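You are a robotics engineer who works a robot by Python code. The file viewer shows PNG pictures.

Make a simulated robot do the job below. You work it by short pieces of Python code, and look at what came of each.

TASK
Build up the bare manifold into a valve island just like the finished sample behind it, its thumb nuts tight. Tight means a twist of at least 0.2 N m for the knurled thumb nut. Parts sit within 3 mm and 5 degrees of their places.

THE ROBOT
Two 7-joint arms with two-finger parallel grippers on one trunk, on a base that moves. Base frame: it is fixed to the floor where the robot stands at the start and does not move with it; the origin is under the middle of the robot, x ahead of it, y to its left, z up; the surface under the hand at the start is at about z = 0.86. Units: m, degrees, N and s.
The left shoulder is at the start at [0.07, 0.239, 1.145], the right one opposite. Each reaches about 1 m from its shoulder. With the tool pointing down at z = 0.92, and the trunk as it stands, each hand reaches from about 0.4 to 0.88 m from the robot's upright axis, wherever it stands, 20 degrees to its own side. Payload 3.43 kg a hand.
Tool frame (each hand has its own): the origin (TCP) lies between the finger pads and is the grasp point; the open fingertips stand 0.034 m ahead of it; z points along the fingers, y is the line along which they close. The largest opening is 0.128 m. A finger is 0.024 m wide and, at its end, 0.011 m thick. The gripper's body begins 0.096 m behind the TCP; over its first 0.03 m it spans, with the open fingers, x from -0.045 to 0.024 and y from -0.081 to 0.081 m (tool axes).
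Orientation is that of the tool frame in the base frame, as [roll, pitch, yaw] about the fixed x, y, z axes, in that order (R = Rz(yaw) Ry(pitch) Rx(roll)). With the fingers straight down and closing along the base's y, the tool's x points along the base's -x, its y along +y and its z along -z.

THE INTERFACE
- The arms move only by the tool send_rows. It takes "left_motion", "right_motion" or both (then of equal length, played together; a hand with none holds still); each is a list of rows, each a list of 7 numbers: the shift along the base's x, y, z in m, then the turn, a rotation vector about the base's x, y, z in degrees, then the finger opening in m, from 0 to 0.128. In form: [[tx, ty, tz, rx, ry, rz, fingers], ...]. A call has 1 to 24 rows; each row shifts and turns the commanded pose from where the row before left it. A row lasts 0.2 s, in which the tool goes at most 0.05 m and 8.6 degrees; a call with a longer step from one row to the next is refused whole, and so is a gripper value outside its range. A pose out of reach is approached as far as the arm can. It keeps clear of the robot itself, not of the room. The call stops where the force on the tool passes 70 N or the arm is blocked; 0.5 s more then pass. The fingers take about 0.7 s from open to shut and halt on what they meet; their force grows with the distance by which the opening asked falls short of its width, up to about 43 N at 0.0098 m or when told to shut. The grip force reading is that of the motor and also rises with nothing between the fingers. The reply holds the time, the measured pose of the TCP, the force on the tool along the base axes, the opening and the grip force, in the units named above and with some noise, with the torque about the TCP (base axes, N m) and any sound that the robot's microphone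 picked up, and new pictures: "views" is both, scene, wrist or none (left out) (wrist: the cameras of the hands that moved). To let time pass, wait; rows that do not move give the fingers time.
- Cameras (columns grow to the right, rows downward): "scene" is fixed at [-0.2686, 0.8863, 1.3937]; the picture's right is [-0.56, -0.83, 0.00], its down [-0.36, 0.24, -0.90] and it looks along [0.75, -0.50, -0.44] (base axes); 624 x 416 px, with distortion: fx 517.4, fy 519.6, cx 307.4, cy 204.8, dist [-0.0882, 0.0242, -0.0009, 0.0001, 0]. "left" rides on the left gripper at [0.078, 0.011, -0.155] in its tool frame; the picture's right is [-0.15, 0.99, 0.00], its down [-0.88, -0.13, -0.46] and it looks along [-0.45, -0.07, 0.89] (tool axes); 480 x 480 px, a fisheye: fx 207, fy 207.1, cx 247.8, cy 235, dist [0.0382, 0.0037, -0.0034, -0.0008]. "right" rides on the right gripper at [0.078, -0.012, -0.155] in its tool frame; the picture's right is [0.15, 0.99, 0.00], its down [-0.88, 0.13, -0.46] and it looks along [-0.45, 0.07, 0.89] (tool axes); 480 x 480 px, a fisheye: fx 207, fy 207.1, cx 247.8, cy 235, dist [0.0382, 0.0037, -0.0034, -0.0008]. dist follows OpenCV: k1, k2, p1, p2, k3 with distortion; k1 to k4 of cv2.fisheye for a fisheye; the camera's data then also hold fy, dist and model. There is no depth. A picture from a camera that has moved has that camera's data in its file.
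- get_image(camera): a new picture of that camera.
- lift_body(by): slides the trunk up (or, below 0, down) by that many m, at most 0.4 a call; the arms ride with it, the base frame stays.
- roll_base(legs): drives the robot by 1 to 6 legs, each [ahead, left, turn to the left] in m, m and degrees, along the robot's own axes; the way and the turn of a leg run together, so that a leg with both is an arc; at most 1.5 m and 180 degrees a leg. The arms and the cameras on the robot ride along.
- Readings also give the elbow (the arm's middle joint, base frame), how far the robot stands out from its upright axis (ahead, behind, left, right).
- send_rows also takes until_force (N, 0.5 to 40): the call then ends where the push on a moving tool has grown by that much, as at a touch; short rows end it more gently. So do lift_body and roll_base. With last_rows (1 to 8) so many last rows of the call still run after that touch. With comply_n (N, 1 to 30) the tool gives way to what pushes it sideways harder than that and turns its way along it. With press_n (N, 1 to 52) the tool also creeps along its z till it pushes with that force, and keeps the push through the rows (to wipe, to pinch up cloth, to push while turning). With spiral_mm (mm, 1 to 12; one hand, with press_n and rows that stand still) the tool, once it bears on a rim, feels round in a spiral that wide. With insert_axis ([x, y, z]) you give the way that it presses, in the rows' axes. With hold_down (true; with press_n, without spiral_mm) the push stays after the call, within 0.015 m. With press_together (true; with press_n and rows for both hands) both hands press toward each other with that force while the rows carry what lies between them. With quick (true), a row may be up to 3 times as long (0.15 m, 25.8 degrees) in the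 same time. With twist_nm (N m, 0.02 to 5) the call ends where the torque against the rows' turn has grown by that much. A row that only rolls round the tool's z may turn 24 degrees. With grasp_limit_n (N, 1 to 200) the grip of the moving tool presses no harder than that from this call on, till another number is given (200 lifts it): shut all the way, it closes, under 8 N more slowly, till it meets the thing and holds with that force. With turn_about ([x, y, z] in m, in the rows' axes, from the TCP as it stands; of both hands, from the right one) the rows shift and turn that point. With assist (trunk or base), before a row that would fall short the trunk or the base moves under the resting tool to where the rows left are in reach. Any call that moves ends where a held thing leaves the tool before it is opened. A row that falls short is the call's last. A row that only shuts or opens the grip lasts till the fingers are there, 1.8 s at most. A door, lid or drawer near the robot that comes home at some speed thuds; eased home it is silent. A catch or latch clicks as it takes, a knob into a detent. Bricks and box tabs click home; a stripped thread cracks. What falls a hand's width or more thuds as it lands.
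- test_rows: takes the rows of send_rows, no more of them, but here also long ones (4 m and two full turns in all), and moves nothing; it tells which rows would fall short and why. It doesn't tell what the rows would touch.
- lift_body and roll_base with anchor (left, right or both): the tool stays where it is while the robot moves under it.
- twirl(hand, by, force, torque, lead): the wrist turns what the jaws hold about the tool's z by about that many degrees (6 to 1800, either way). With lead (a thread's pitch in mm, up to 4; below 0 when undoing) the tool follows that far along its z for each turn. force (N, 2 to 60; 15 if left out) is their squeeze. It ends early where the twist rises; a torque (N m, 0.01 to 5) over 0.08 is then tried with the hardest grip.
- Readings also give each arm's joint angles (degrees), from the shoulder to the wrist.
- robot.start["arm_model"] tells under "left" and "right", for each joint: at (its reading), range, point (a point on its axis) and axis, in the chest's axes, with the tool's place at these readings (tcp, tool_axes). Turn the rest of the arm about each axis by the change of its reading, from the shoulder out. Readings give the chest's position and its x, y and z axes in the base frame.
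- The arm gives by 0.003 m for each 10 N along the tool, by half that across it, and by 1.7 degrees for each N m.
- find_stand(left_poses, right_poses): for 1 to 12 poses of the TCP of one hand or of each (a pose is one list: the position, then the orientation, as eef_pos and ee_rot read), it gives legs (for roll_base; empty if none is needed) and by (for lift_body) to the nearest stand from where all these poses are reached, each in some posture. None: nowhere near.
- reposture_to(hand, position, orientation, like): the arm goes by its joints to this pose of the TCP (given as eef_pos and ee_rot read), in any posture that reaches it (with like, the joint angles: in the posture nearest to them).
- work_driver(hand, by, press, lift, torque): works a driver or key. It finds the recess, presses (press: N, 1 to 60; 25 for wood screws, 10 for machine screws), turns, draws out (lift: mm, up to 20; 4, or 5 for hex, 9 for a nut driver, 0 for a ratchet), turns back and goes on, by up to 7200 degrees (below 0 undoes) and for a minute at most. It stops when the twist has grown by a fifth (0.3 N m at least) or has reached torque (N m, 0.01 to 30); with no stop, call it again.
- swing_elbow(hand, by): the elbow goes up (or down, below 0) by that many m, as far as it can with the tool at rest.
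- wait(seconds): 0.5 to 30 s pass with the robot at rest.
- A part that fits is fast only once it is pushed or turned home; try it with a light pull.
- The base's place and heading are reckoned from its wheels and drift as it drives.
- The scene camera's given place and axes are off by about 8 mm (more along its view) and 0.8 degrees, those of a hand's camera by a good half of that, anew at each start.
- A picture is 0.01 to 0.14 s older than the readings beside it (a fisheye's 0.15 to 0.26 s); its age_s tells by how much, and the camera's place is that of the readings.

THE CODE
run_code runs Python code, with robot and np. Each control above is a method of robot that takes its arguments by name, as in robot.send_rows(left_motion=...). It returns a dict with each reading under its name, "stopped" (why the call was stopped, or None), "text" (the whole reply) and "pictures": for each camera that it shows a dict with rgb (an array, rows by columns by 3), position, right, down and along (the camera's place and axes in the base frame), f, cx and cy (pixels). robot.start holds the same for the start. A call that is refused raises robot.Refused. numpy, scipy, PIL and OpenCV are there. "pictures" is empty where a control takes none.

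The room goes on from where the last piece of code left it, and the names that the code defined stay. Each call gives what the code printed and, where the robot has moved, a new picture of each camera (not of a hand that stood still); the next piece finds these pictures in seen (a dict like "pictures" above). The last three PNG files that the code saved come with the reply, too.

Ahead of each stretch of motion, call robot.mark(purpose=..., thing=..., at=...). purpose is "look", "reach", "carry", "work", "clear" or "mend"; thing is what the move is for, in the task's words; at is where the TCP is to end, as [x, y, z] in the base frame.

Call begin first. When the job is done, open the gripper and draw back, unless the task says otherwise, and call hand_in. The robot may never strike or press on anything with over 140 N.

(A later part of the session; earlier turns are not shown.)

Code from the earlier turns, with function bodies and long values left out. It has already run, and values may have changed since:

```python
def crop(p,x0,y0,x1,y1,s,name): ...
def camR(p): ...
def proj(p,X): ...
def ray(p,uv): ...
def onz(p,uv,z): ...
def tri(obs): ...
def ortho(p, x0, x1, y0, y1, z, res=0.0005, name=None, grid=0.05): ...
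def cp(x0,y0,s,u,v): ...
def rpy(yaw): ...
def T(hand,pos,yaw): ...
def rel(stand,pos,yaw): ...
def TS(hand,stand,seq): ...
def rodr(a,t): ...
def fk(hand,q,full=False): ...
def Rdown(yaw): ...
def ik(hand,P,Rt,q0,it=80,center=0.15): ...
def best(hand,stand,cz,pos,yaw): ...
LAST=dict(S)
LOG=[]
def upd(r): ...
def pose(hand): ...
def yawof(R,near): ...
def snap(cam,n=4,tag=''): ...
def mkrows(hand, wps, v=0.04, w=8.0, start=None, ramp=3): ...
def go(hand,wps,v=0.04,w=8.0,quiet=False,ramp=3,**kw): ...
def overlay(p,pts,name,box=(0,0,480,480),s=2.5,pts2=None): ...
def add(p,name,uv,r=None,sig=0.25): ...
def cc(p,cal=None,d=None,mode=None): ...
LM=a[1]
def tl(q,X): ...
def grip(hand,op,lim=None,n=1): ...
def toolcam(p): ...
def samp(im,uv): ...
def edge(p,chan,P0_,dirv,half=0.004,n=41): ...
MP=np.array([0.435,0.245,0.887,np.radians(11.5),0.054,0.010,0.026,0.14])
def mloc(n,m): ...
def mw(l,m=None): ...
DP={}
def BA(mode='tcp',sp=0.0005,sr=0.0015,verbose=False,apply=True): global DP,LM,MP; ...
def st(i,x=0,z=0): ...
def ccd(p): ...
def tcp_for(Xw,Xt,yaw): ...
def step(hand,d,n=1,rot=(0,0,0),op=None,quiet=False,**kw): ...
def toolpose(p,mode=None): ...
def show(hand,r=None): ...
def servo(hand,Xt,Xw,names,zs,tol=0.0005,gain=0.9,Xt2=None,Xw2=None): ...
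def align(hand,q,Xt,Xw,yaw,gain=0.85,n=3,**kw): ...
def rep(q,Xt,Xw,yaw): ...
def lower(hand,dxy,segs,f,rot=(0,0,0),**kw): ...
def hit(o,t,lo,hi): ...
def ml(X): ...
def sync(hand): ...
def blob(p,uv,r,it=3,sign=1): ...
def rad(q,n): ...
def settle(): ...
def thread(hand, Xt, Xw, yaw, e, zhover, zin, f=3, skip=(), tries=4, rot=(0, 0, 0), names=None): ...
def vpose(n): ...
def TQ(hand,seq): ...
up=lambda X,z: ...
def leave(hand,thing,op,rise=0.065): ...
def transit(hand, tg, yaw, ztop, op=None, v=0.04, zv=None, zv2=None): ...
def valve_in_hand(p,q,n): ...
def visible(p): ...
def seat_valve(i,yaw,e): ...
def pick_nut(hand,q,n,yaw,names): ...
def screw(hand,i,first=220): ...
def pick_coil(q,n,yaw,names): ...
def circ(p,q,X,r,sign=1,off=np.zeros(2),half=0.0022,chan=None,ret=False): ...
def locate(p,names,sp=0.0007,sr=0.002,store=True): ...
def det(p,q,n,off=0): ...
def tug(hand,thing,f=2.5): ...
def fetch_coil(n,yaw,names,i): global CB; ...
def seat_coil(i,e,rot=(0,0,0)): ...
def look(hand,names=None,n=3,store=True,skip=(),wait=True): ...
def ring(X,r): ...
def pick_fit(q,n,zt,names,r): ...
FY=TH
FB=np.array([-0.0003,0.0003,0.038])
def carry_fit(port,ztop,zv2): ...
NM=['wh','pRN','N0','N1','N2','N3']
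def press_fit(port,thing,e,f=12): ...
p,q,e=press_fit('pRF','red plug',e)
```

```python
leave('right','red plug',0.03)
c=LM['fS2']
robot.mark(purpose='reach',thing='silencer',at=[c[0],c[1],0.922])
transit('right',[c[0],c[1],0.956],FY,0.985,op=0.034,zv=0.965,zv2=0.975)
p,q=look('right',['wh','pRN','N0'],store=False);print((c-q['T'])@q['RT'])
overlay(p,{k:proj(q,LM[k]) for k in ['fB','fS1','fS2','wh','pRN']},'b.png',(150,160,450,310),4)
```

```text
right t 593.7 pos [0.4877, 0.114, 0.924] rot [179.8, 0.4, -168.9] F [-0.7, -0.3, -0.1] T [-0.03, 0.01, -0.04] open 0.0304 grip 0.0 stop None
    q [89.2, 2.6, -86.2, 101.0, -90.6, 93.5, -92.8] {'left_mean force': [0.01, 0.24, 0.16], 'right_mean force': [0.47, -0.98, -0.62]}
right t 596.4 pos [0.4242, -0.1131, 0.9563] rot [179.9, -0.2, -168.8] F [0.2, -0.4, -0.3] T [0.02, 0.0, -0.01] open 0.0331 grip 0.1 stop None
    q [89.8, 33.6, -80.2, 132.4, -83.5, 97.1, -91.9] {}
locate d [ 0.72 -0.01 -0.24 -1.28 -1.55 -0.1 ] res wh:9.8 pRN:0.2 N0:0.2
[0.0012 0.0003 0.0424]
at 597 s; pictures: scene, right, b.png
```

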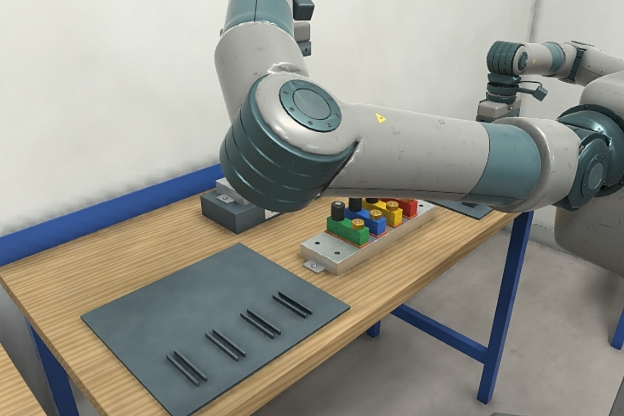

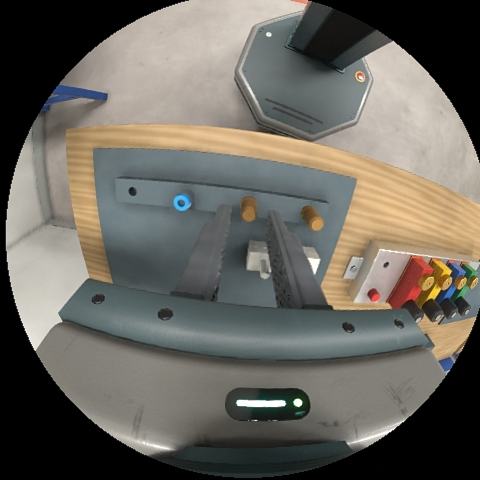

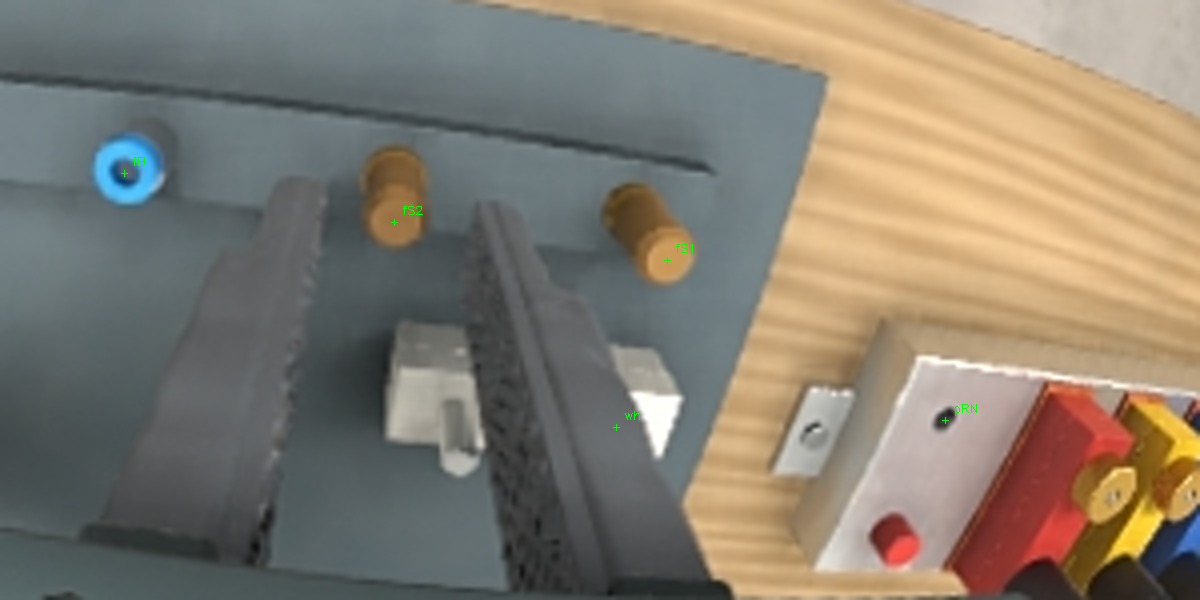

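```python
rh,FT=pick_fit(q,'fS2',0.009,['pRN','N0'],0.0078)
assert 0.012<LAST['right_opening']<0.018
robot.mark(purpose='carry',thing='silencer',at=[LM['pRN'][0],LM['pRN'][1],0.932])
r=step('right',[0,0,0.02],4,until_force=10)
p,q=look('right',['pRN','N0'],store=False,wait=False);tc=toolcam(p)
def meas_fit(p,FT,r,h,rb,ch):
    tc=toolcam(p)
    print('far',edge(tc,ch,FT+[-r,0,0.001],np.array([-1.,0,0])),'near',edge(tc,ch,FT+[rb,0,h],np.array([1.,0,0])),'sides',edge(tc,ch,FT+[0,r,0],np.array([0,1.,0])),edge(tc,ch,FT+[0,-r,0],np.array([0,-1.,0])))
    overlay(p,{'':proj(tc,FT)},'b.png',(220,195,280,255),14,dict(enumerate(proj(tc,ring(FT,r)+ring(FT+[0,0,h],rb)))))
for pp in (rh,p): meas_fit(pp,FT,0.0075,0.0355,0.009,pp['f32'][...,0]-pp['f32'][...,2])
```

```text
right t 598.8 pos [0.4248, -0.113, 0.9235] rot [179.9, -0.2, -168.8] F [-0.7, -0.8, -0.3] T [-0.01, 0.01, -0.02] open 0.0331 grip 0.1 stop None
    q [86.3, 33.8, -82.4, 133.1, -88.5, 96.0, -92.0] {}
right t 599.3 pos [0.4244, -0.1129, 0.9235] rot [-179.9, 0.0, -169.1] F [-0.7, -0.4, -0.3] T [-0.02, 0.02, 0.0] open 0.0145 grip 43.1 stop None
    q [86.4, 33.7, -82.5, 133.1, -88.5, 96.2, -91.5] {'left_mean force': [-0.22, -0.12, -0.12], 'right_mean force': [-0.17, 0.22, -0.15]}
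locate d [ 0.79 -0.38 -0.75 -1.82  0.11 -1.98] res pRN:0.0 N0:0.1
pred in hand [0.0008 0.0002 0.009 ]
right t 600.6 pos [0.4256, -0.1128, 0.9426] rot [-179.9, -0.1, -169.0] F [0.2, -0.7, -1.5] T [-0.02, -0.01, -0.01] open 0.0145 grip 42.8 stop None
    q [88.2, 33.6, -80.8, 132.9, -85.5, 97.0, -91.5] {}
locate d [-0.06 -0.02 -0.19 -0.3   0.48 -0.41] res pRN:0.1 N0:0.1
far [-0.0065  0.      0.01  ] near [0.0087 0.     0.0445] sides [0.0008 0.0066 0.009 ] [ 0.0008 -0.0063  0.009 ]
far [-0.0064  0.      0.01  ] near [0.0095 0.     0.0445] sides [0.0008 0.0066 0.009 ] [ 0.0008 -0.0062  0.009 ]
at 601 s; pictures: scene, right, a.png, b.png
```

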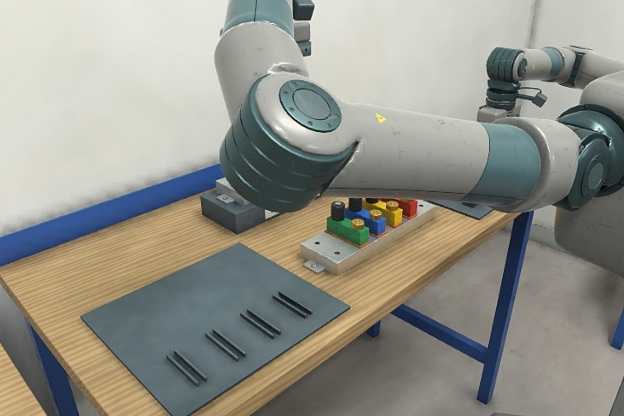

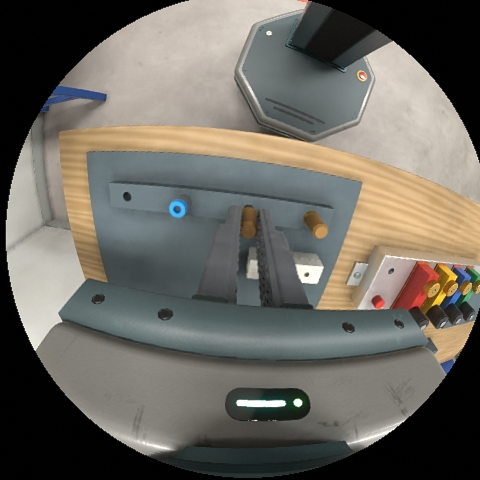

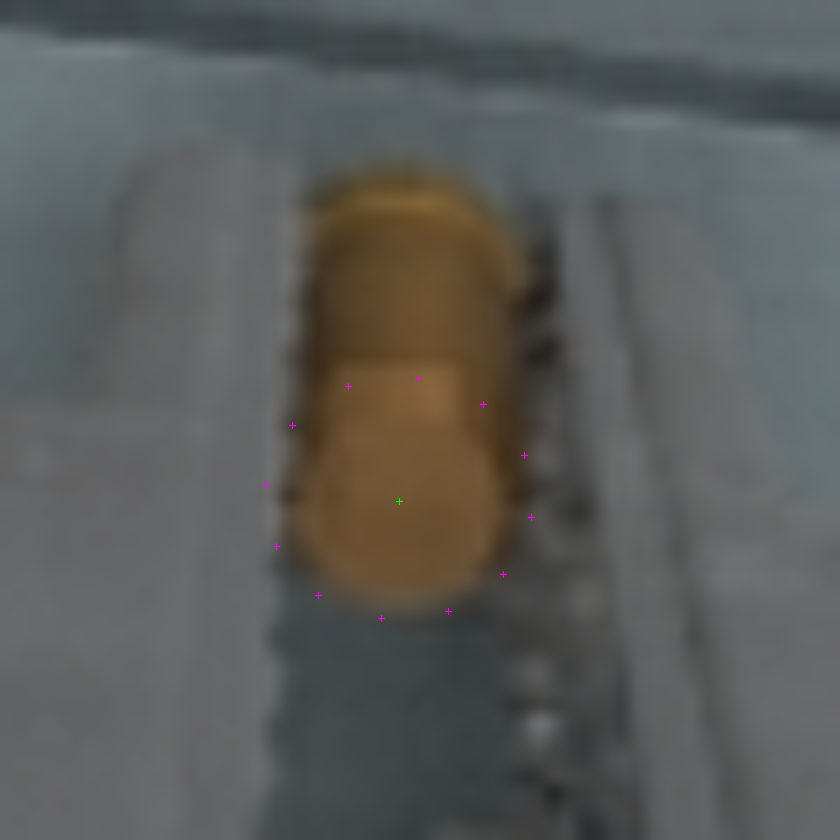

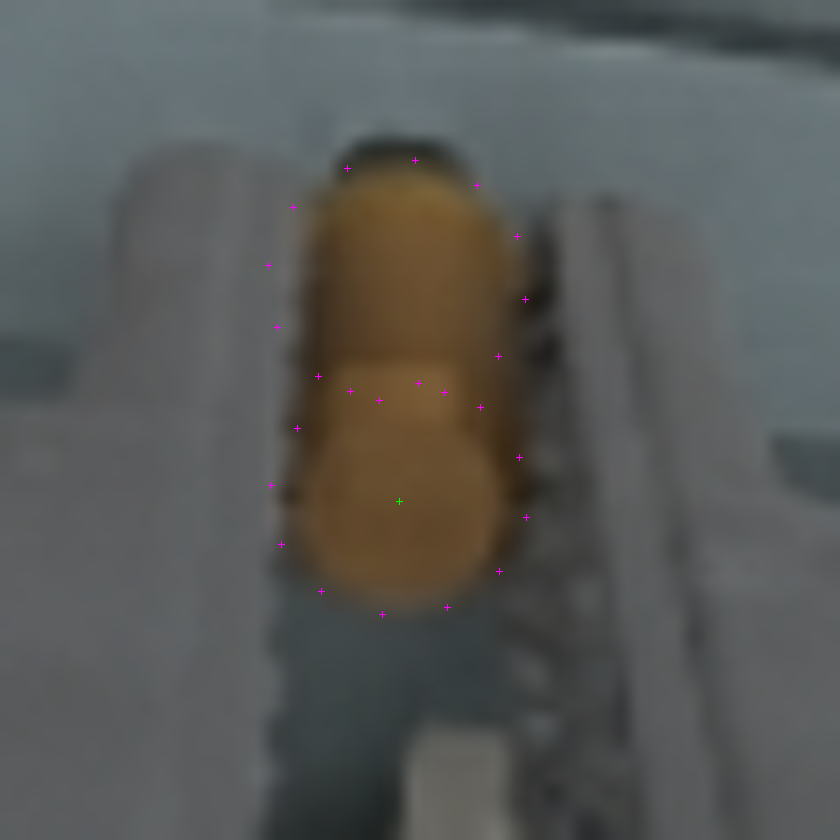

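```python
FB=np.array([0.0004,0.0002,0.0445])
NM=['wh','N0','N1','N2','N3']
p,q,e=carry_fit('pRN',0.998,0.98)
assert np.linalg.norm(e[:2])<0.005
p,q,e=thread('right',FB,LM['pRN'],FY,e,0.0155,0.006,f=4,names=NM,tries=2)
```

```text
right t 603.3 pos [0.4371, 0.1013, 0.9527] rot [180.0, 0.0, -169.1] F [-0.7, 0.0, -1.3] T [0.01, -0.02, 0.0] open 0.0145 grip 42.4 stop None
    q [91.9, 3.4, -84.4, 109.9, -86.5, 94.6, -84.1] {}
locate d [ 1.2  -0.47 -0.04  2.19  0.15 -0.42] res wh:0.1 N0:0.3 N1:0.3 N2:0.2 N3:0.1
ERR mm [-0.32 -2.28 21.01] rot deg [ 0.13  0.02 -0.22]
right t 604.6 pos [0.4385, 0.103, 0.9478] rot [180.0, -0.1, -169.1] F [0.7, -0.4, -0.7] T [0.03, 0.02, 0.01] open 0.0145 grip 42.9 stop None
    q [91.5, 3.1, -84.8, 109.5, -87.0, 94.4, -84.3] {}
locate d [-0.21 -0.69  0.53  1.18  0.5  -0.03] res wh:0.0 N0:0.2 N1:0.4 N2:0.1 N3:0.1
ERR mm [ 0.46  0.09 15.57] rot deg [ 0.09  0.07 -0.15]
right t 606.7 pos [0.4377, 0.1046, 0.9361] rot [180.0, 0.0, -169.1] F [0.5, 0.4, -0.3] T [0.01, -0.03, -0.03] open 0.0145 grip 43.1 stop None
    q [90.5, 3.1, -85.7, 109.8, -88.3, 93.8, -84.2] {}
locate d [ 0.37 -1.19  0.03  2.46 -0.46  0.01] res wh:0.1 N0:0.4 N1:0.2 N2:0.1 N3:0.2
ERR mm [-0.04  0.3   3.28] rot deg [ 0.12  0.02 -0.19]
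meanF [-0.1, -0.1, -0.08]
at 607 s; pictures: scene, right, b.png
```

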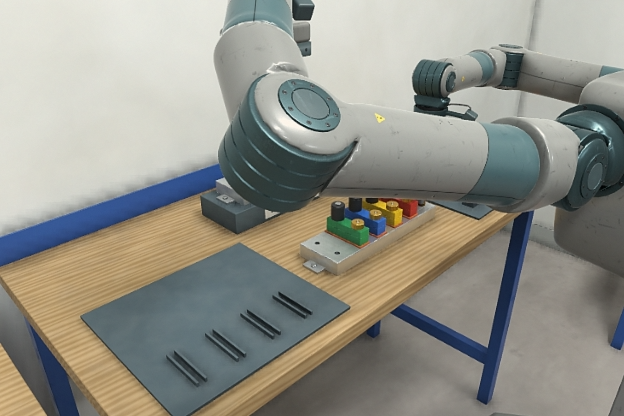

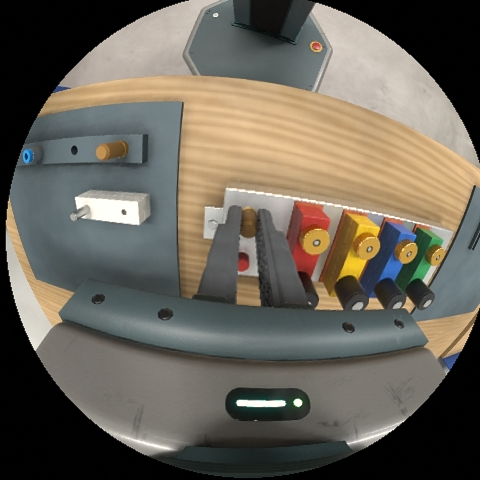

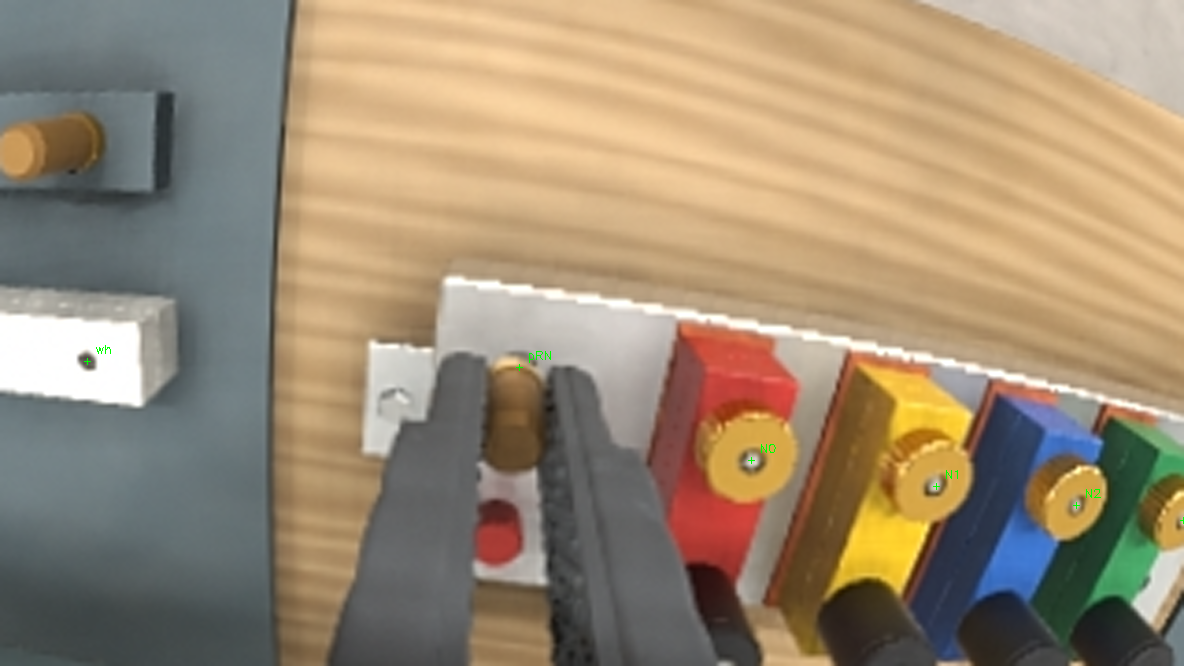

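```python
p,q,e=press_fit('pRN','silencer',e)
assert LOG[-2].get('heard')=='snap' and LOG[-1]['stopped'] and abs(e[2])<0.002
leave('right','silencer',0.03)
c=LM['fB']
robot.mark(purpose='reach',thing='blue fitting',at=[c[0],c[1],0.916])
transit('right',[c[0],c[1],0.945],FY,0.99,op=0.035,zv=0.972,zv2=0.975)
p,q=look('right',['wh','N0'],store=False);print((c-q['T'])@q['RT'])
overlay(p,{k:proj(q,LM[k]) for k in ['fB','fS1','wh','pRN']},'b.png',(150,160,480,320),3.6)
```

```text
right t 609.1 pos [0.4376, 0.1039, 0.9343] rot [180.0, -0.1, -169.1] F [-0.2, -0.9, -0.1] T [-0.01, 0.0, 0.0] open 0.0145 grip 43.4 stop stopped in row 7 (right hand): the force on the tool changed by as much as was asked; the commanded pose now lies on the row's line, as far along as the tool got
    q [90.3, 3.1, -85.9, 109.7, -88.6, 93.7, -84.2] {'heard': 'snap'}
locate d [ 0.62 -0.92 -1.02 -0.39  0.02  0.28] res wh:0.1 N0:0.3 N1:0.4 N2:0.1 N3:0.2
ERR mm [-0.09  0.05  0.6 ] rot deg [-0.    0.07 -0.17]
right t 610.0 pos [0.4376, 0.104, 0.9343] rot [-179.9, 0.0, -169.1] F [1.0, -1.8, -0.3] T [0.0, 0.01, 0.05] open 0.0145 grip 42.4 stop stopped in row 2 (right hand): the force on the tool changed by as much as was asked; the commanded pose now lies on the row's line, as far along as the tool got
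    q [90.3, 3.0, -86.0, 109.8, -88.6, 93.7, -84.1] {}
locate d [ 0.61 -0.98 -1.    0.18  0.29  0.11] res wh:0.1 N0:0.3 N1:0.4 N2:0.1 N3:0.2
ERR mm [-0.08  0.06  0.64] rot deg [-0.03  0.   -0.19]
right t 610.6 pos [0.4374, 0.1044, 0.9337] rot [-179.9, -0.1, -169.1] F [1.2, -1.0, -0.4] T [0.01, 0.03, 0.01] open 0.0303 grip 0.1 stop None
    q [90.3, 2.9, -86.0, 109.7, -88.5, 93.8, -84.1] {'left_mean force': [-0.21, 0.06, -0.25], 'right_mean force': [0.45, -1.2, -0.26]}
right t 613.8 pos [0.4396, -0.1856, 0.9439] rot [179.9, 0.1, -169.1] F [-0.5, -0.8, 0.4] T [-0.04, 0.0, -0.02] open 0.0334 grip 0.1 stop None
    q [86.7, 44.8, -78.8, 133.5, -85.9, 97.8, -102.2] {}
locate d [-0.36  0.59 -0.23 -0.56  0.42 -0.8 ] res wh:0.1 N0:0.1
[0.0012 0.0031 0.0419]
at 614 s; pictures: scene, right, a.png, b.png
```

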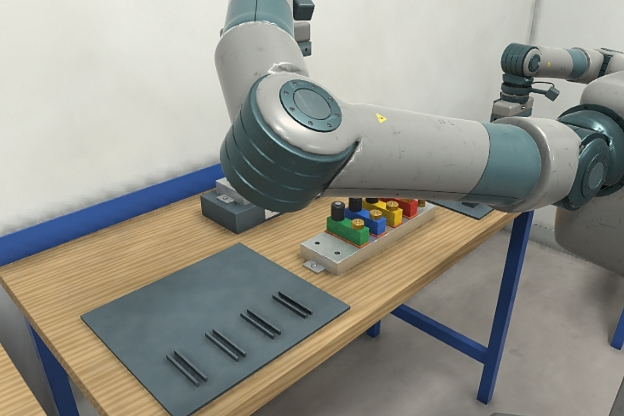

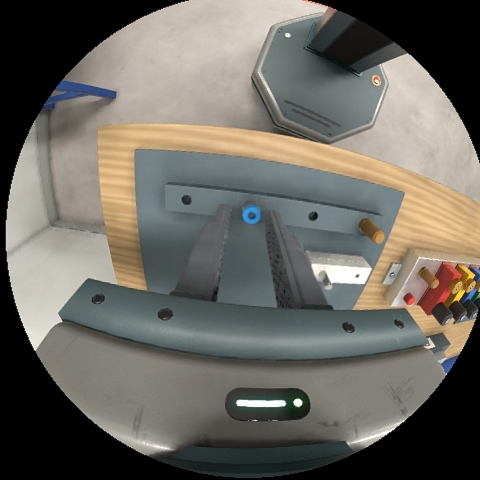

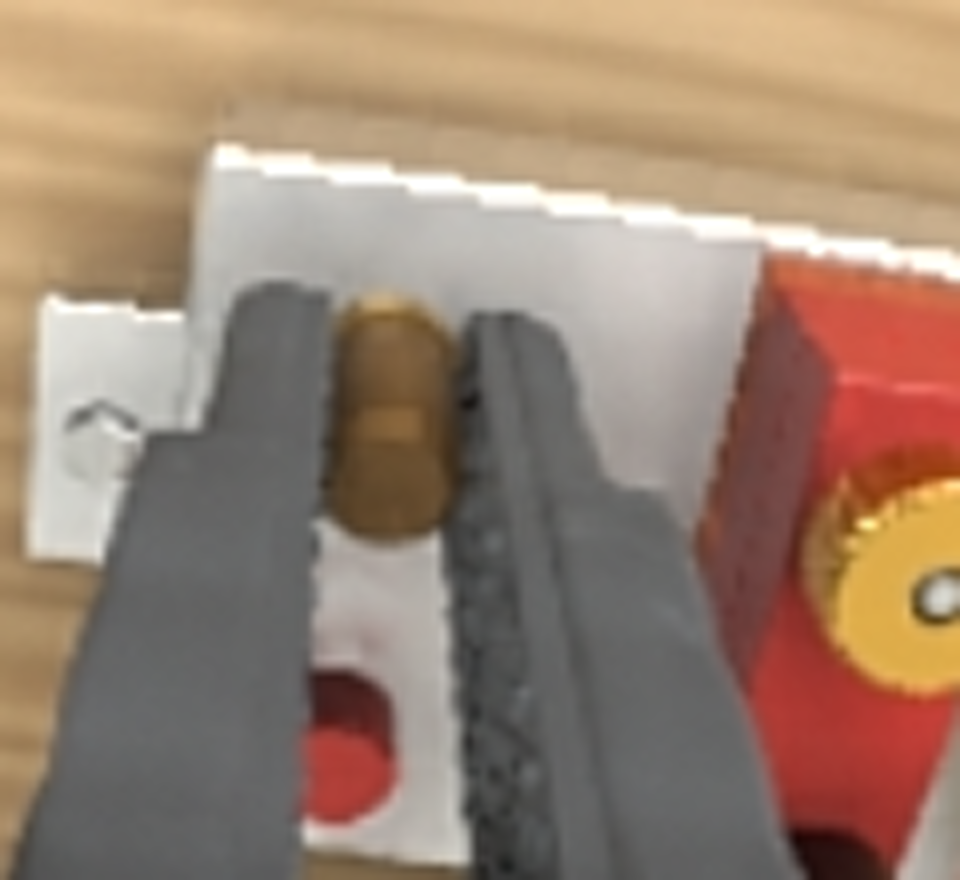

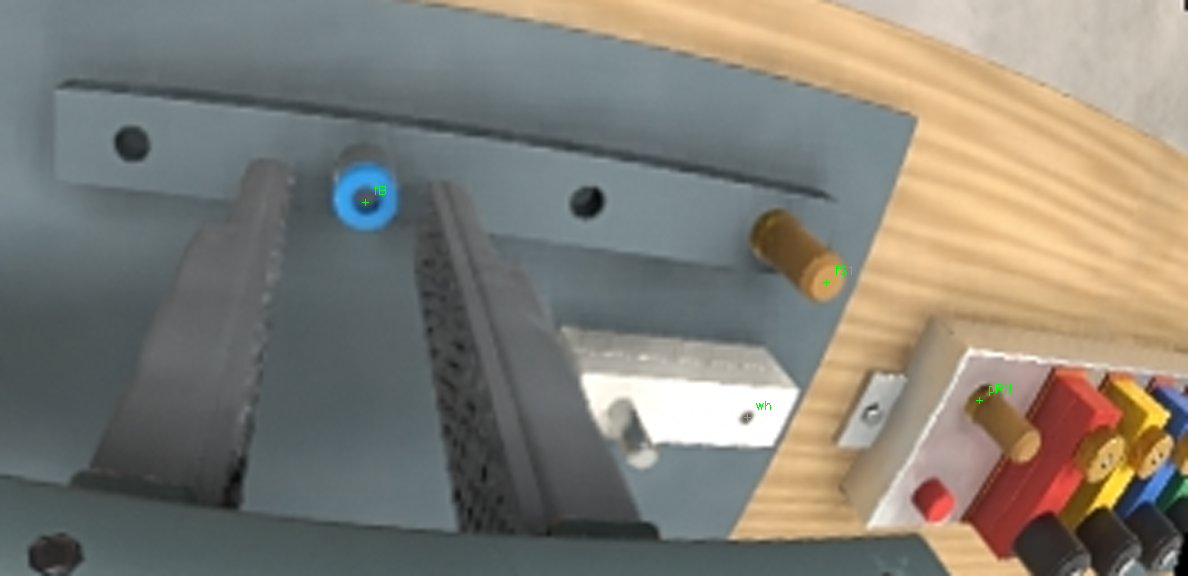

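```python
for j in (1,2,3): LM['pK%d'%j]=mw([-0.0799,-0.28-0.07*j,0.877-MP[2]])
q=locate(p,['wh','N0','pK1','pK3'],0.001,0.003,False);print((c-q['T'])@q['RT'])
rh,FT=pick_fit(q,'fB',0.016,['wh','pK1','pK3'],0.008)
assert 0.013<LAST['right_opening']<0.019
robot.mark(purpose='carry',thing='blue fitting',at=[LM['pLN'][0],LM['pLN'][1],0.928])
r=step('right',[0,0,0.02],4,until_force=10)
p,q=look('right',['wh','pK1','pK3'],store=False,wait=False);tc=toolcam(p)
for pp in (rh,p): print(circ(pp,tc,FT,0.0033,chan=pp['f32'][...,2],ret=True),circ(pp,tc,FT,0.0075,sign=-1,chan=pp['f32'][...,2],ret=True))
meas_fit(p,FT,0.008,0.024,0.008,p['f32'][...,2]-p['f32'][...,0])
```

```text
locate d [-0.04  0.61 -0.45 -0.04  0.14  0.23] res wh:0.2 N0:0.1 pK1:0.1 pK3:0.0
[0.0015 0.0031 0.0417]
right t 615.9 pos [0.4386, -0.1821, 0.9207] rot [180.0, 0.1, -168.5] F [0.6, 0.2, -0.3] T [-0.01, 0.01, 0.01] open 0.0334 grip 0.1 stop None
    q [84.9, 44.6, -81.0, 134.0, -89.1, 96.3, -102.4] {}
right t 616.5 pos [0.4375, -0.1816, 0.9192] rot [180.0, 0.0, -168.5] F [-0.7, 0.7, 0.6] T [0.03, -0.01, 0.01] open 0.0161 grip 42.9 stop None
    q [84.9, 44.5, -81.1, 134.0, -89.2, 96.3, -102.3] {'left_mean force': [-0.22, 0.15, -0.33], 'right_mean force': [0.03, -0.03, 0.42]}
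locate d [ 0.2  -0.79 -0.26  1.17 -0.65 -0.16] res wh:0.1 pK1:0.2 pK3:0.1
pred in hand [-0.0002  0.      0.0174]
right t 617.7 pos [0.4388, -0.181, 0.9397] rot [180.0, 0.0, -168.5] F [-0.5, 0.4, -0.1] T [0.01, 0.03, -0.01] open 0.0161 grip 42.6 stop None
    q [86.8, 44.2, -79.6, 133.6, -86.2, 97.4, -102.0] {}
locate d [-0.05  0.11 -1.58  0.96 -0.13 -1.05] res wh:0.1 pK1:0.1 pK3:0.1
(array([-0.    ,  0.0001,  0.0174]), np.float64(0.0037808691448810014)) (array([0.0002, 0.0001, 0.0174]), np.float64(0.008401404569868026))
(array([-0.    ,  0.0001,  0.0174]), np.float64(0.0038229688947130497)) (array([0.0002, 0.0001, 0.0174]), np.float64(0.0083843569562489))
far [-0.0088  0.      0.0184] near [0.0039 0.     0.0414] sides [-0.0002  0.0082  0.0174] [-0.0002 -0.0075  0.0174]
at 618 s; pictures: scene, right, a.png, b.png
```

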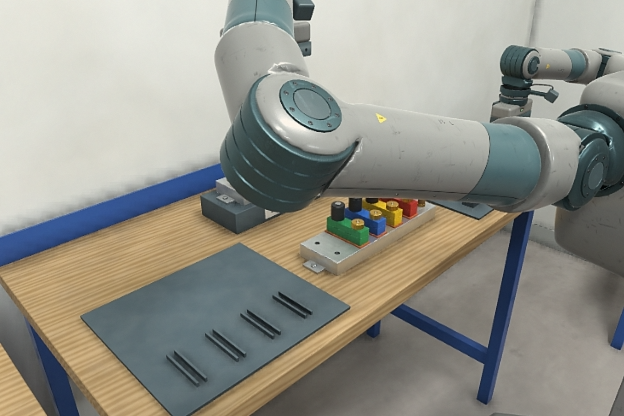

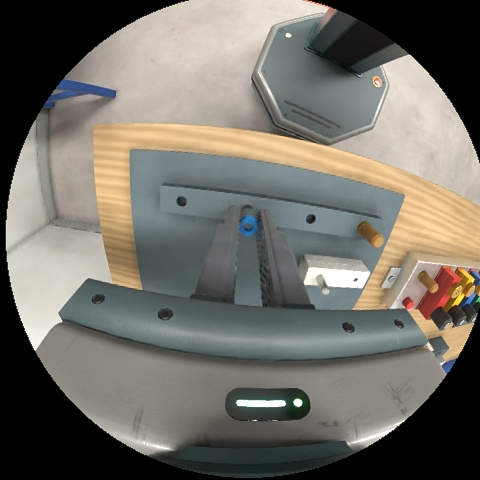

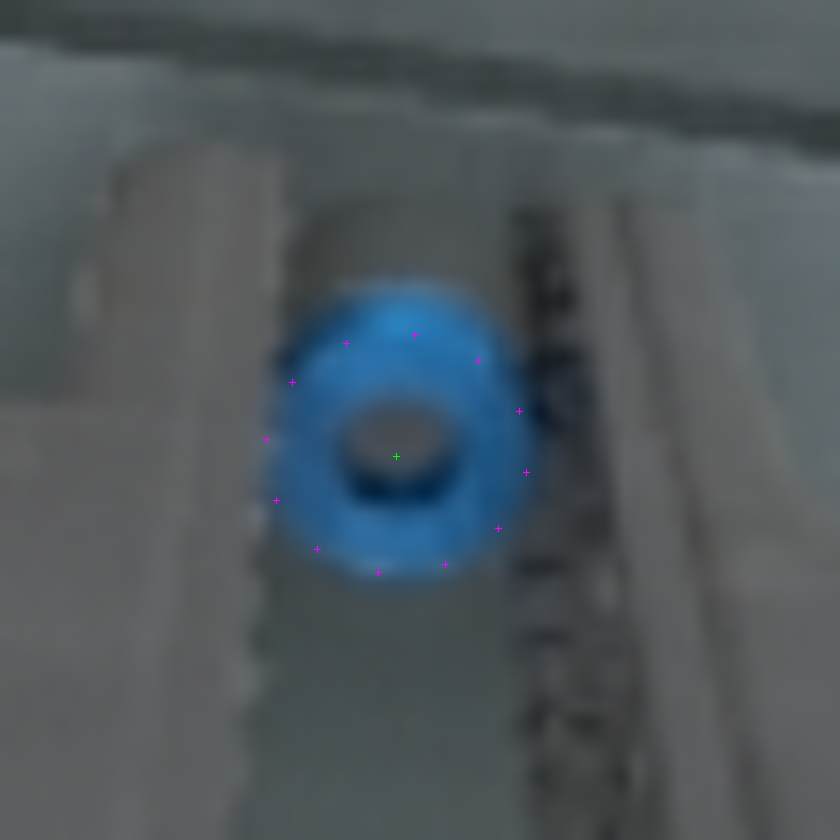

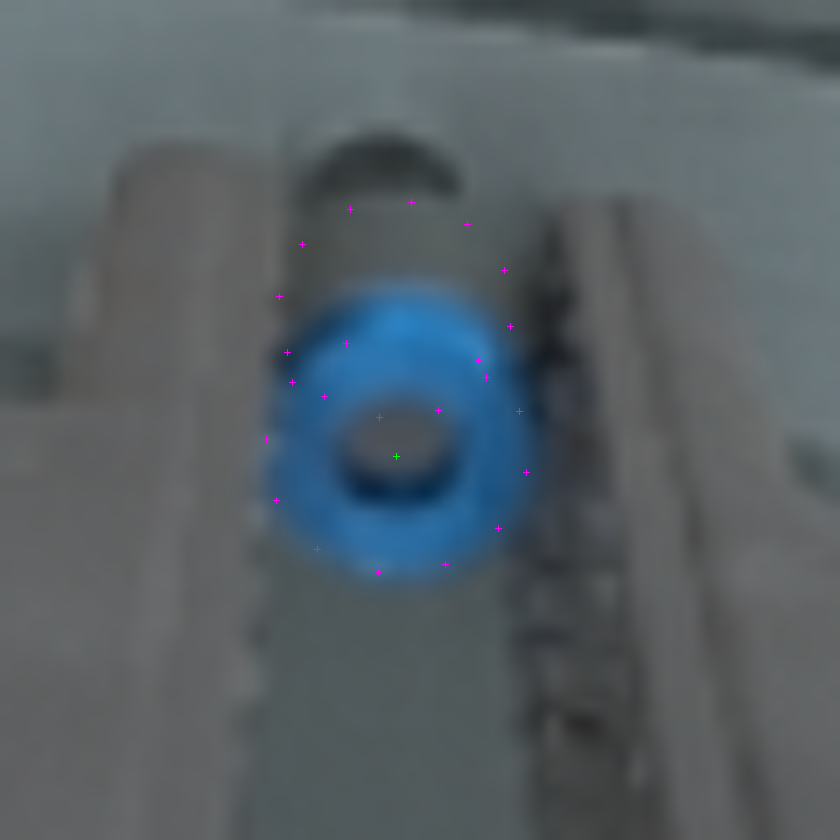

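```python
FB=np.array([0.0,0.0001,0.0414])
P_,_=pose('right')
go('right',[(up(P_,0.985),None,None),([0.435,-0.14,1.028],None,None),([0.425,0.12,1.03],None,None)],ramp=4)
r=upd(robot.roll_base(legs=[[-0.03,0.16,0]]));show('right');print(r['robot x, y, heading'],r['left_elbow'])
settle()
p=snap('right');q=cc(p)
NM=['pLF','pLN','N0','N1','N2','N3','wh']
overlay(p,{k:proj(q,LM[k]) for k in NM},'b.png',(40,110,400,290),3.3)
```

```text
right t 620.7 pos [0.4229, 0.1199, 1.0324] rot [-179.9, 0.0, -168.6] F [-0.4, 0.9, -1.0] T [-0.02, 0.0, 0.01] open 0.0161 grip 43.0 stop None
    q [99.4, 0.3, -79.4, 106.4, -78.1, 97.3, -83.6] {}
right t 623.0 pos [0.3946, 0.2786, 1.0316] rot [179.9, 0.0, -168.6] F [-0.1, -0.4, -0.4] T [-0.01, 0.0, 0.02] open 0.0161 grip 43.2 stop None
    q [99.4, 0.3, -79.4, 106.4, -78.1, 97.3, -83.7] {}
[-0.0302, 0.1561, -0.0] [0.0696, 0.8146, 1.2507]
at 623 s; pictures: scene, right, left, b.png
```

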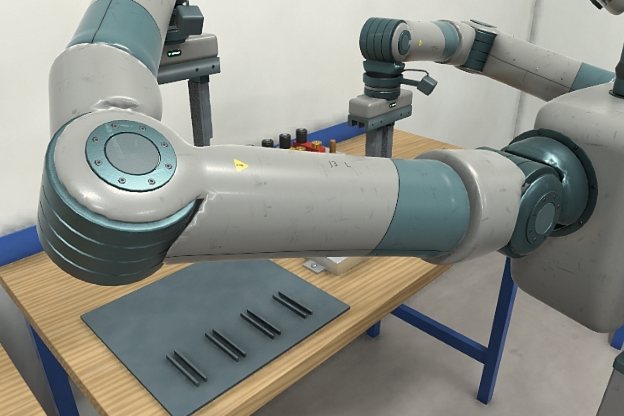

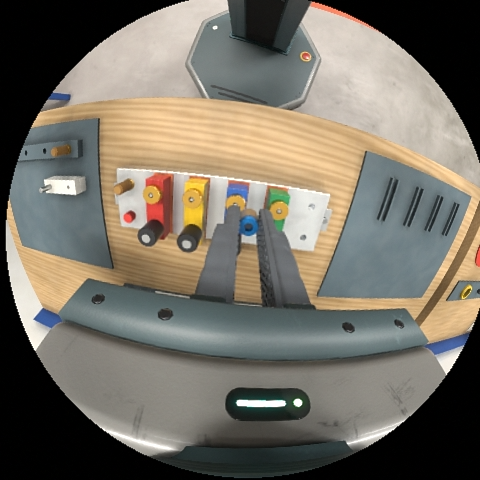

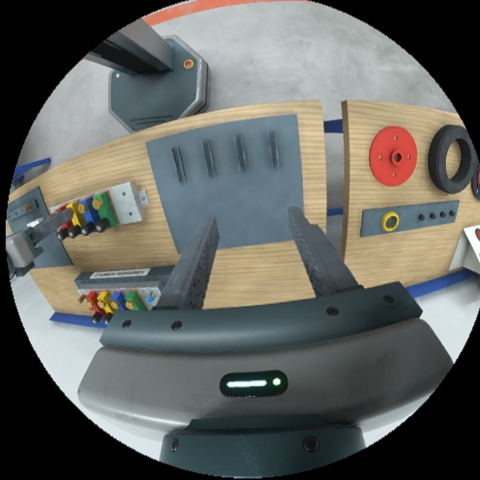

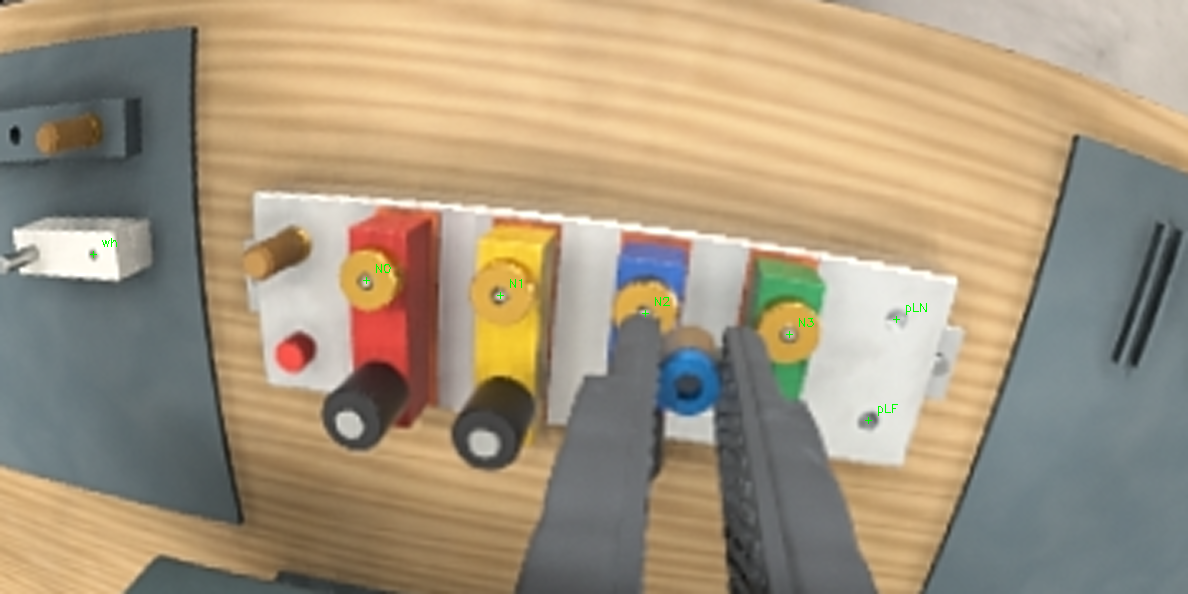

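```python
q=locate(p,['pLF','N0','N1','N3','wh'],0.002,0.003,False)
NM=['N0','N1','N2','N3','pLF']
tg=tcp_for(LM['pLN']+[0,0,0.020],FB,FY)
go('right',[(tg+[0,-0.012,0.065],None,None),(tg+[0,0,0.04],FY,None),(tg,None,None)],v=0.03,ramp=3)
p,q=look('right',NM,store=False);e=rep(q,FB,LM['pLN'],FY)
overlay(p,{k:proj(q,LM[k]) for k in NM+['pLN']},'b.png',(50,140,330,300),4)
tc=toolcam(p);print(circ(p,tc,FT,0.0033,chan=p['f32'][...,2],ret=True))
assert np.linalg.norm(e[:2])<0.005 and np.abs(DP[p['id']][3:]).max()<0.006
p,q,e=thread('right',FB,LM['pLN'],FY,e,0.0155,0.006,f=4,names=NM,tries=2)
```

```text
locate d [-0.16  0.26 -0.4  -0.8   0.75  0.  ] res pLF:0.1 N0:0.1 N1:0.2 N3:0.0 wh:0.0
right t 625.4 pos [0.3855, 0.3786, 0.9483] rot [-180.0, 0.1, -169.2] F [0.6, -0.4, -0.7] T [-0.02, -0.02, 0.0] open 0.0161 grip 42.8 stop None
    q [93.9, -12.3, -86.9, 94.9, -86.3, 91.9, -83.6] {}
locate d [-0.38 -0.91 -0.36 -1.38 -0.17  1.48] res N0:0.2 N1:0.3 N2:0.0 N3:0.1 pLF:0.1
ERR mm [ 0.78 -0.93 19.2 ] rot deg [-0.08 -0.05 -0.13]
(array([-0.    ,  0.0001,  0.0174]), np.float64(0.003787348878359292))
right t 626.7 pos [0.3844, 0.378, 0.9456] rot [-180.0, 0.1, -169.2] F [1.0, 0.7, -0.6] T [-0.02, -0.01, 0.0] open 0.0161 grip 42.8 stop None
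    q [93.7, -12.4, -87.1, 94.9, -86.5, 91.7, -83.5] {}
locate d [-0.17 -0.64 -0.3   1.53  0.77  0.23] res N0:0.2 N1:0.2 N2:0.0 N3:0.0 pLF:0.0
ERR mm [ 0.31 -0.29 16.17] rot deg [ 0.07  0.08 -0.17]
right t 628.8 pos [0.3839, 0.3774, 0.9381] rot [180.0, 0.4, -169.1] F [2.4, 0.6, -1.5] T [0.03, -0.14, 0.01] open 0.0161 grip 43.5 stop stopped in row 6 (right hand): the force on the tool changed by as much as was asked; the commanded pose now lies on the row's line, as far along as the tool got
    q [93.2, -12.5, -87.8, 95.2, -87.3, 91.2, -83.1] {}
locate d [-0.55  0.39 -0.12  1.32  0.99  0.81] res N0:0.1 N1:0.1 N2:0.1 N3:0.1 pLF:0.1
ERR mm [-1.22  0.46  9.65] rot deg [ 0.12 -0.16 -0.1 ]
meanF [2.53, 0.69, -0.44]
right t 630.5 pos [0.3844, 0.3787, 0.9325] rot [180.0, 0.1, -169.1] F [-1.0, 0.6, 0.3] T [0.02, 0.07, -0.02] open 0.0161 grip 43.0 stop None
    q [92.7, -12.4, -88.1, 95.0, -87.5, 90.9, -83.5] {}
locate d [-0.35 -0.85  0.16 -0.03  0.51 -0.38] res N0:0.2 N1:0.2 N2:0.1 N3:0.1 pLF:0.0
ERR mm [ 0.46 -0.18  3.55] rot deg [ 0.   -0.04 -0.17]
meanF [-0.22, 0.0, -0.18]
at 631 s; pictures: scene, right, b.png
```

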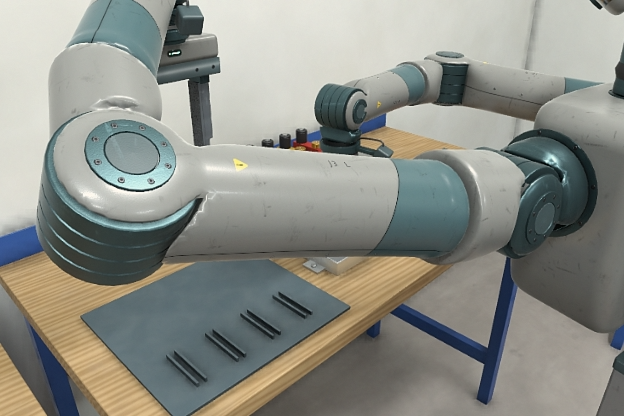

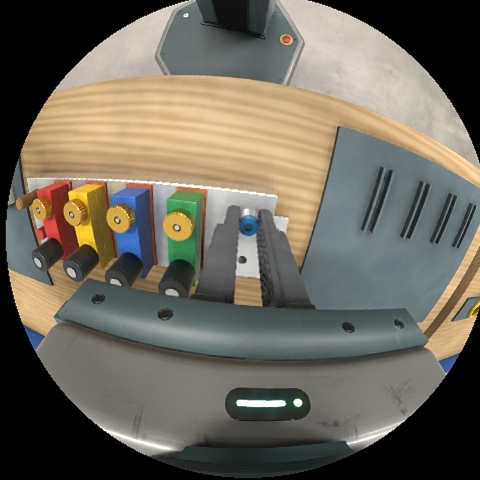

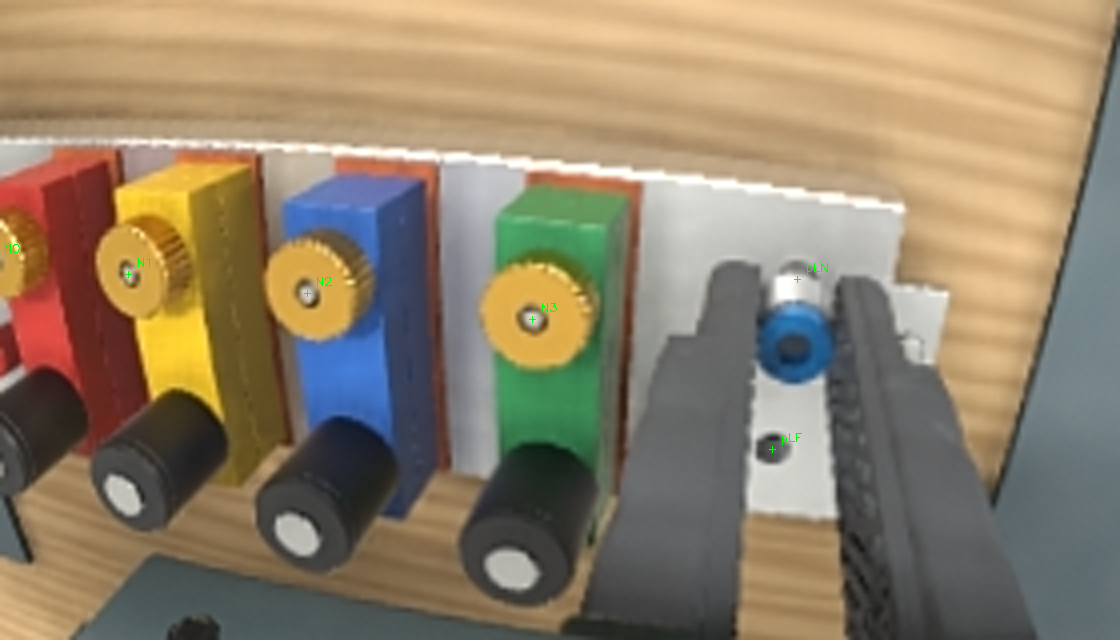

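```python
print(FB,FY,NM,e)
print(pose('right'))
```

```text
[0.     0.0001 0.0414] 11.050213049115706 ['N0', 'N1', 'N2', 'N3', 'pLF'] [ 0.0005 -0.0002  0.0036]
(array([0.3844, 0.3787, 0.9324]), array([[-0.982 , -0.1891,  0.0017],
       [-0.1891,  0.982 ,  0.0003],
       [-0.0017,  0.    , -1.    ]]))
at 631 s; pictures: none, as the robot has not moved
```

```python
p,q,e=press_fit('pLN','blue fitting',e)
for r in LOG[-3:]: print(r.get('heard'),r.get('stopped'))
```

```text
right t 633.1 pos [0.3847, 0.3781, 0.9301] rot [180.0, 0.1, -169.1] F [-1.3, -0.5, -0.1] T [-0.05, 0.01, -0.04] open 0.0161 grip 42.9 stop stopped in row 8 (right hand): the force on the tool changed by as much as was asked; the commanded pose now lies on the row's line, as far along as the tool got
    q [92.5, -12.5, -88.4, 95.0, -87.7, 90.8, -83.4] {'heard': 'snap'}
locate d [-0.81 -0.25 -0.53 -1.21  0.81 -0.2 ] res N0:0.2 N1:0.3 N2:0.1 N3:0.2 pLF:0.1
ERR mm [ 0.   -0.    0.35] rot deg [-0.09  0.02 -0.16]
right t 634.3 pos [0.3847, 0.378, 0.9301] rot [179.9, 0.2, -169.1] F [1.4, 2.0, -0.3] T [0.04, -0.02, -0.01] open 0.0161 grip 43.3 stop stopped in row 4 (right hand): the force on the tool changed by as much as was asked; the commanded pose now lies on the row's line, as far along as the tool got
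    q [92.5, -12.4, -88.4, 95.2, -87.8, 90.7, -83.3] {}
locate d [-0.87 -0.25 -0.53 -1.67  0.61 -0.02] res N0:0.2 N1:0.3 N2:0.1 N3:0.1 pLF:0.1
ERR mm [-0.03 -0.01  0.36] rot deg [-0.01 -0.06 -0.15]
None None
snap stopped in row 8 (right hand): the force on the tool changed by as much as was asked; the commanded pose now lies on the row's line, as far along as the tool got
None stopped in row 4 (right hand): the force on the tool changed by as much as was asked; the commanded pose now lies on the row's line, as far along as the tool got
at 634 s; pictures: scene, right, a.png
```

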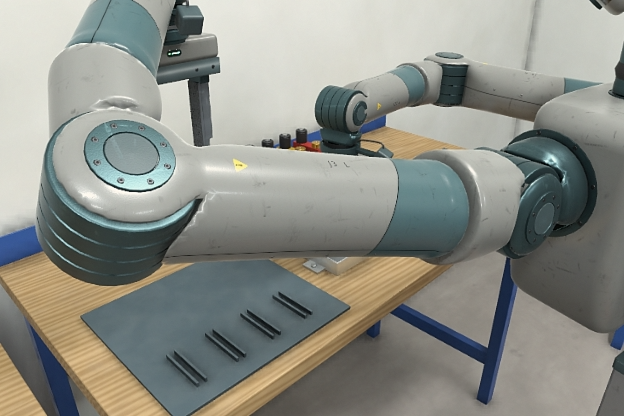

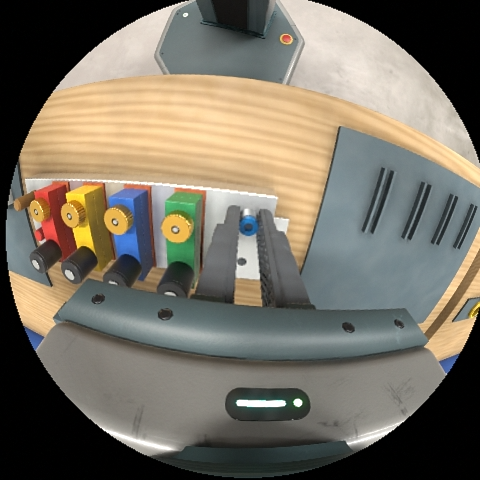

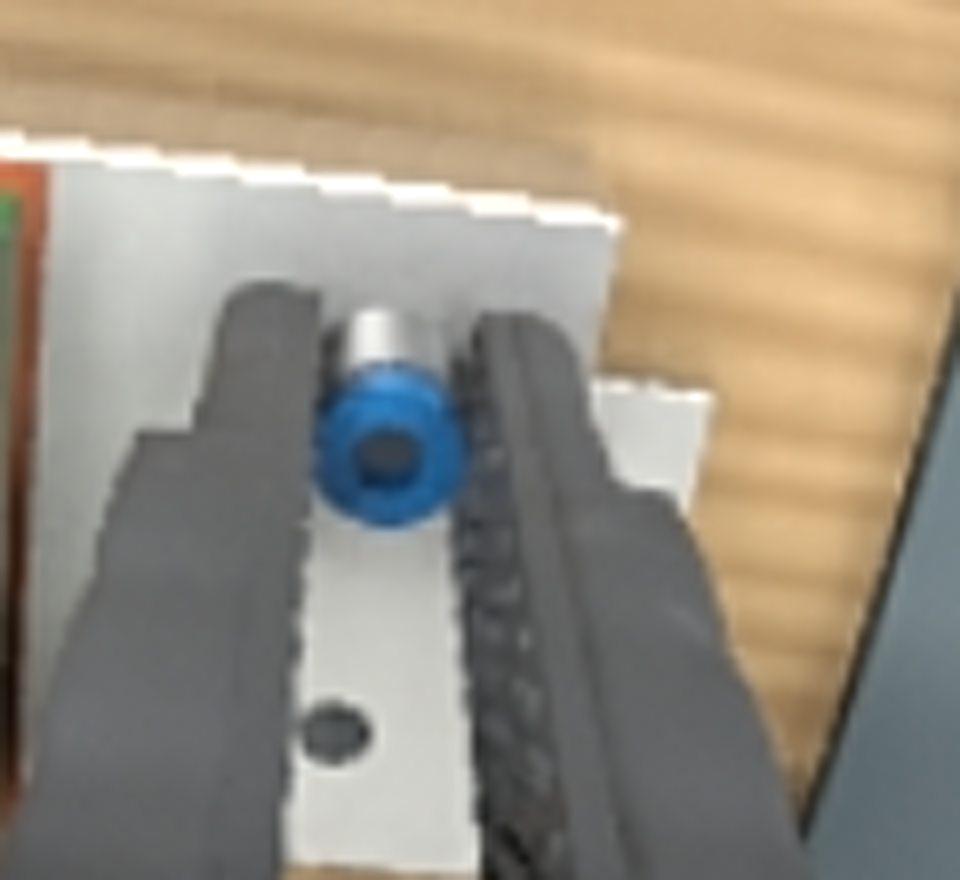

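```python
c=LM['fS1'];print(c)
print(TQ('right',[([0.3847,0.378,1.01],FY),([c[0],c[1],1.01],FY),([c[0],c[1],0.92],FY)]))
```

```text
[ 0.4119 -0.0445  0.9133]
every row is in reach
at 634 s; pictures: scene
```

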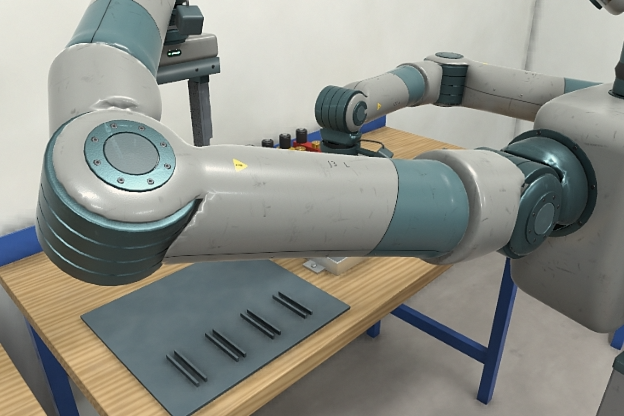

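```python
leave('right','blue fitting',0.034)
robot.mark(purpose='reach',thing='silencer',at=[float(c[0]),float(c[1]),float(c[2]+0.009)])
transit('right',[c[0],c[1],0.956],FY,1.015,op=0.034,zv=0.995,zv2=0.98)
settle();p=snap('right',3);q=cc(p)
overlay(p,{k:proj(q,LM[k]) for k in ['pK1','pK2','pK3','wh','N0','N1','N2','N3','fS1']},'a.png',(120,110,480,330),3)
```

```text
right t 634.9 pos [0.3842, 0.3762, 0.9304] rot [180.0, 0.1, -169.1] F [-0.3, 0.3, 0.0] T [-0.02, -0.01, -0.01] open 0.0342 grip 0.1 stop None
    q [92.5, -12.3, -88.4, 95.2, -87.7, 90.7, -83.3] {'left_mean force': [0.18, -0.14, 0.45], 'right_mean force': [0.7, 0.84, -0.07]}
right t 638.8 pos [0.4094, -0.0426, 0.9531] rot [180.0, 0.1, -169.1] F [-0.2, -0.7, 0.3] T [0.03, 0.01, 0.01] open 0.0342 grip 0.1 stop None
    q [87.9, 47.4, -78.3, 133.5, -84.1, 98.3, -104.5] {}
at 639 s; pictures: scene, right, a.png
```

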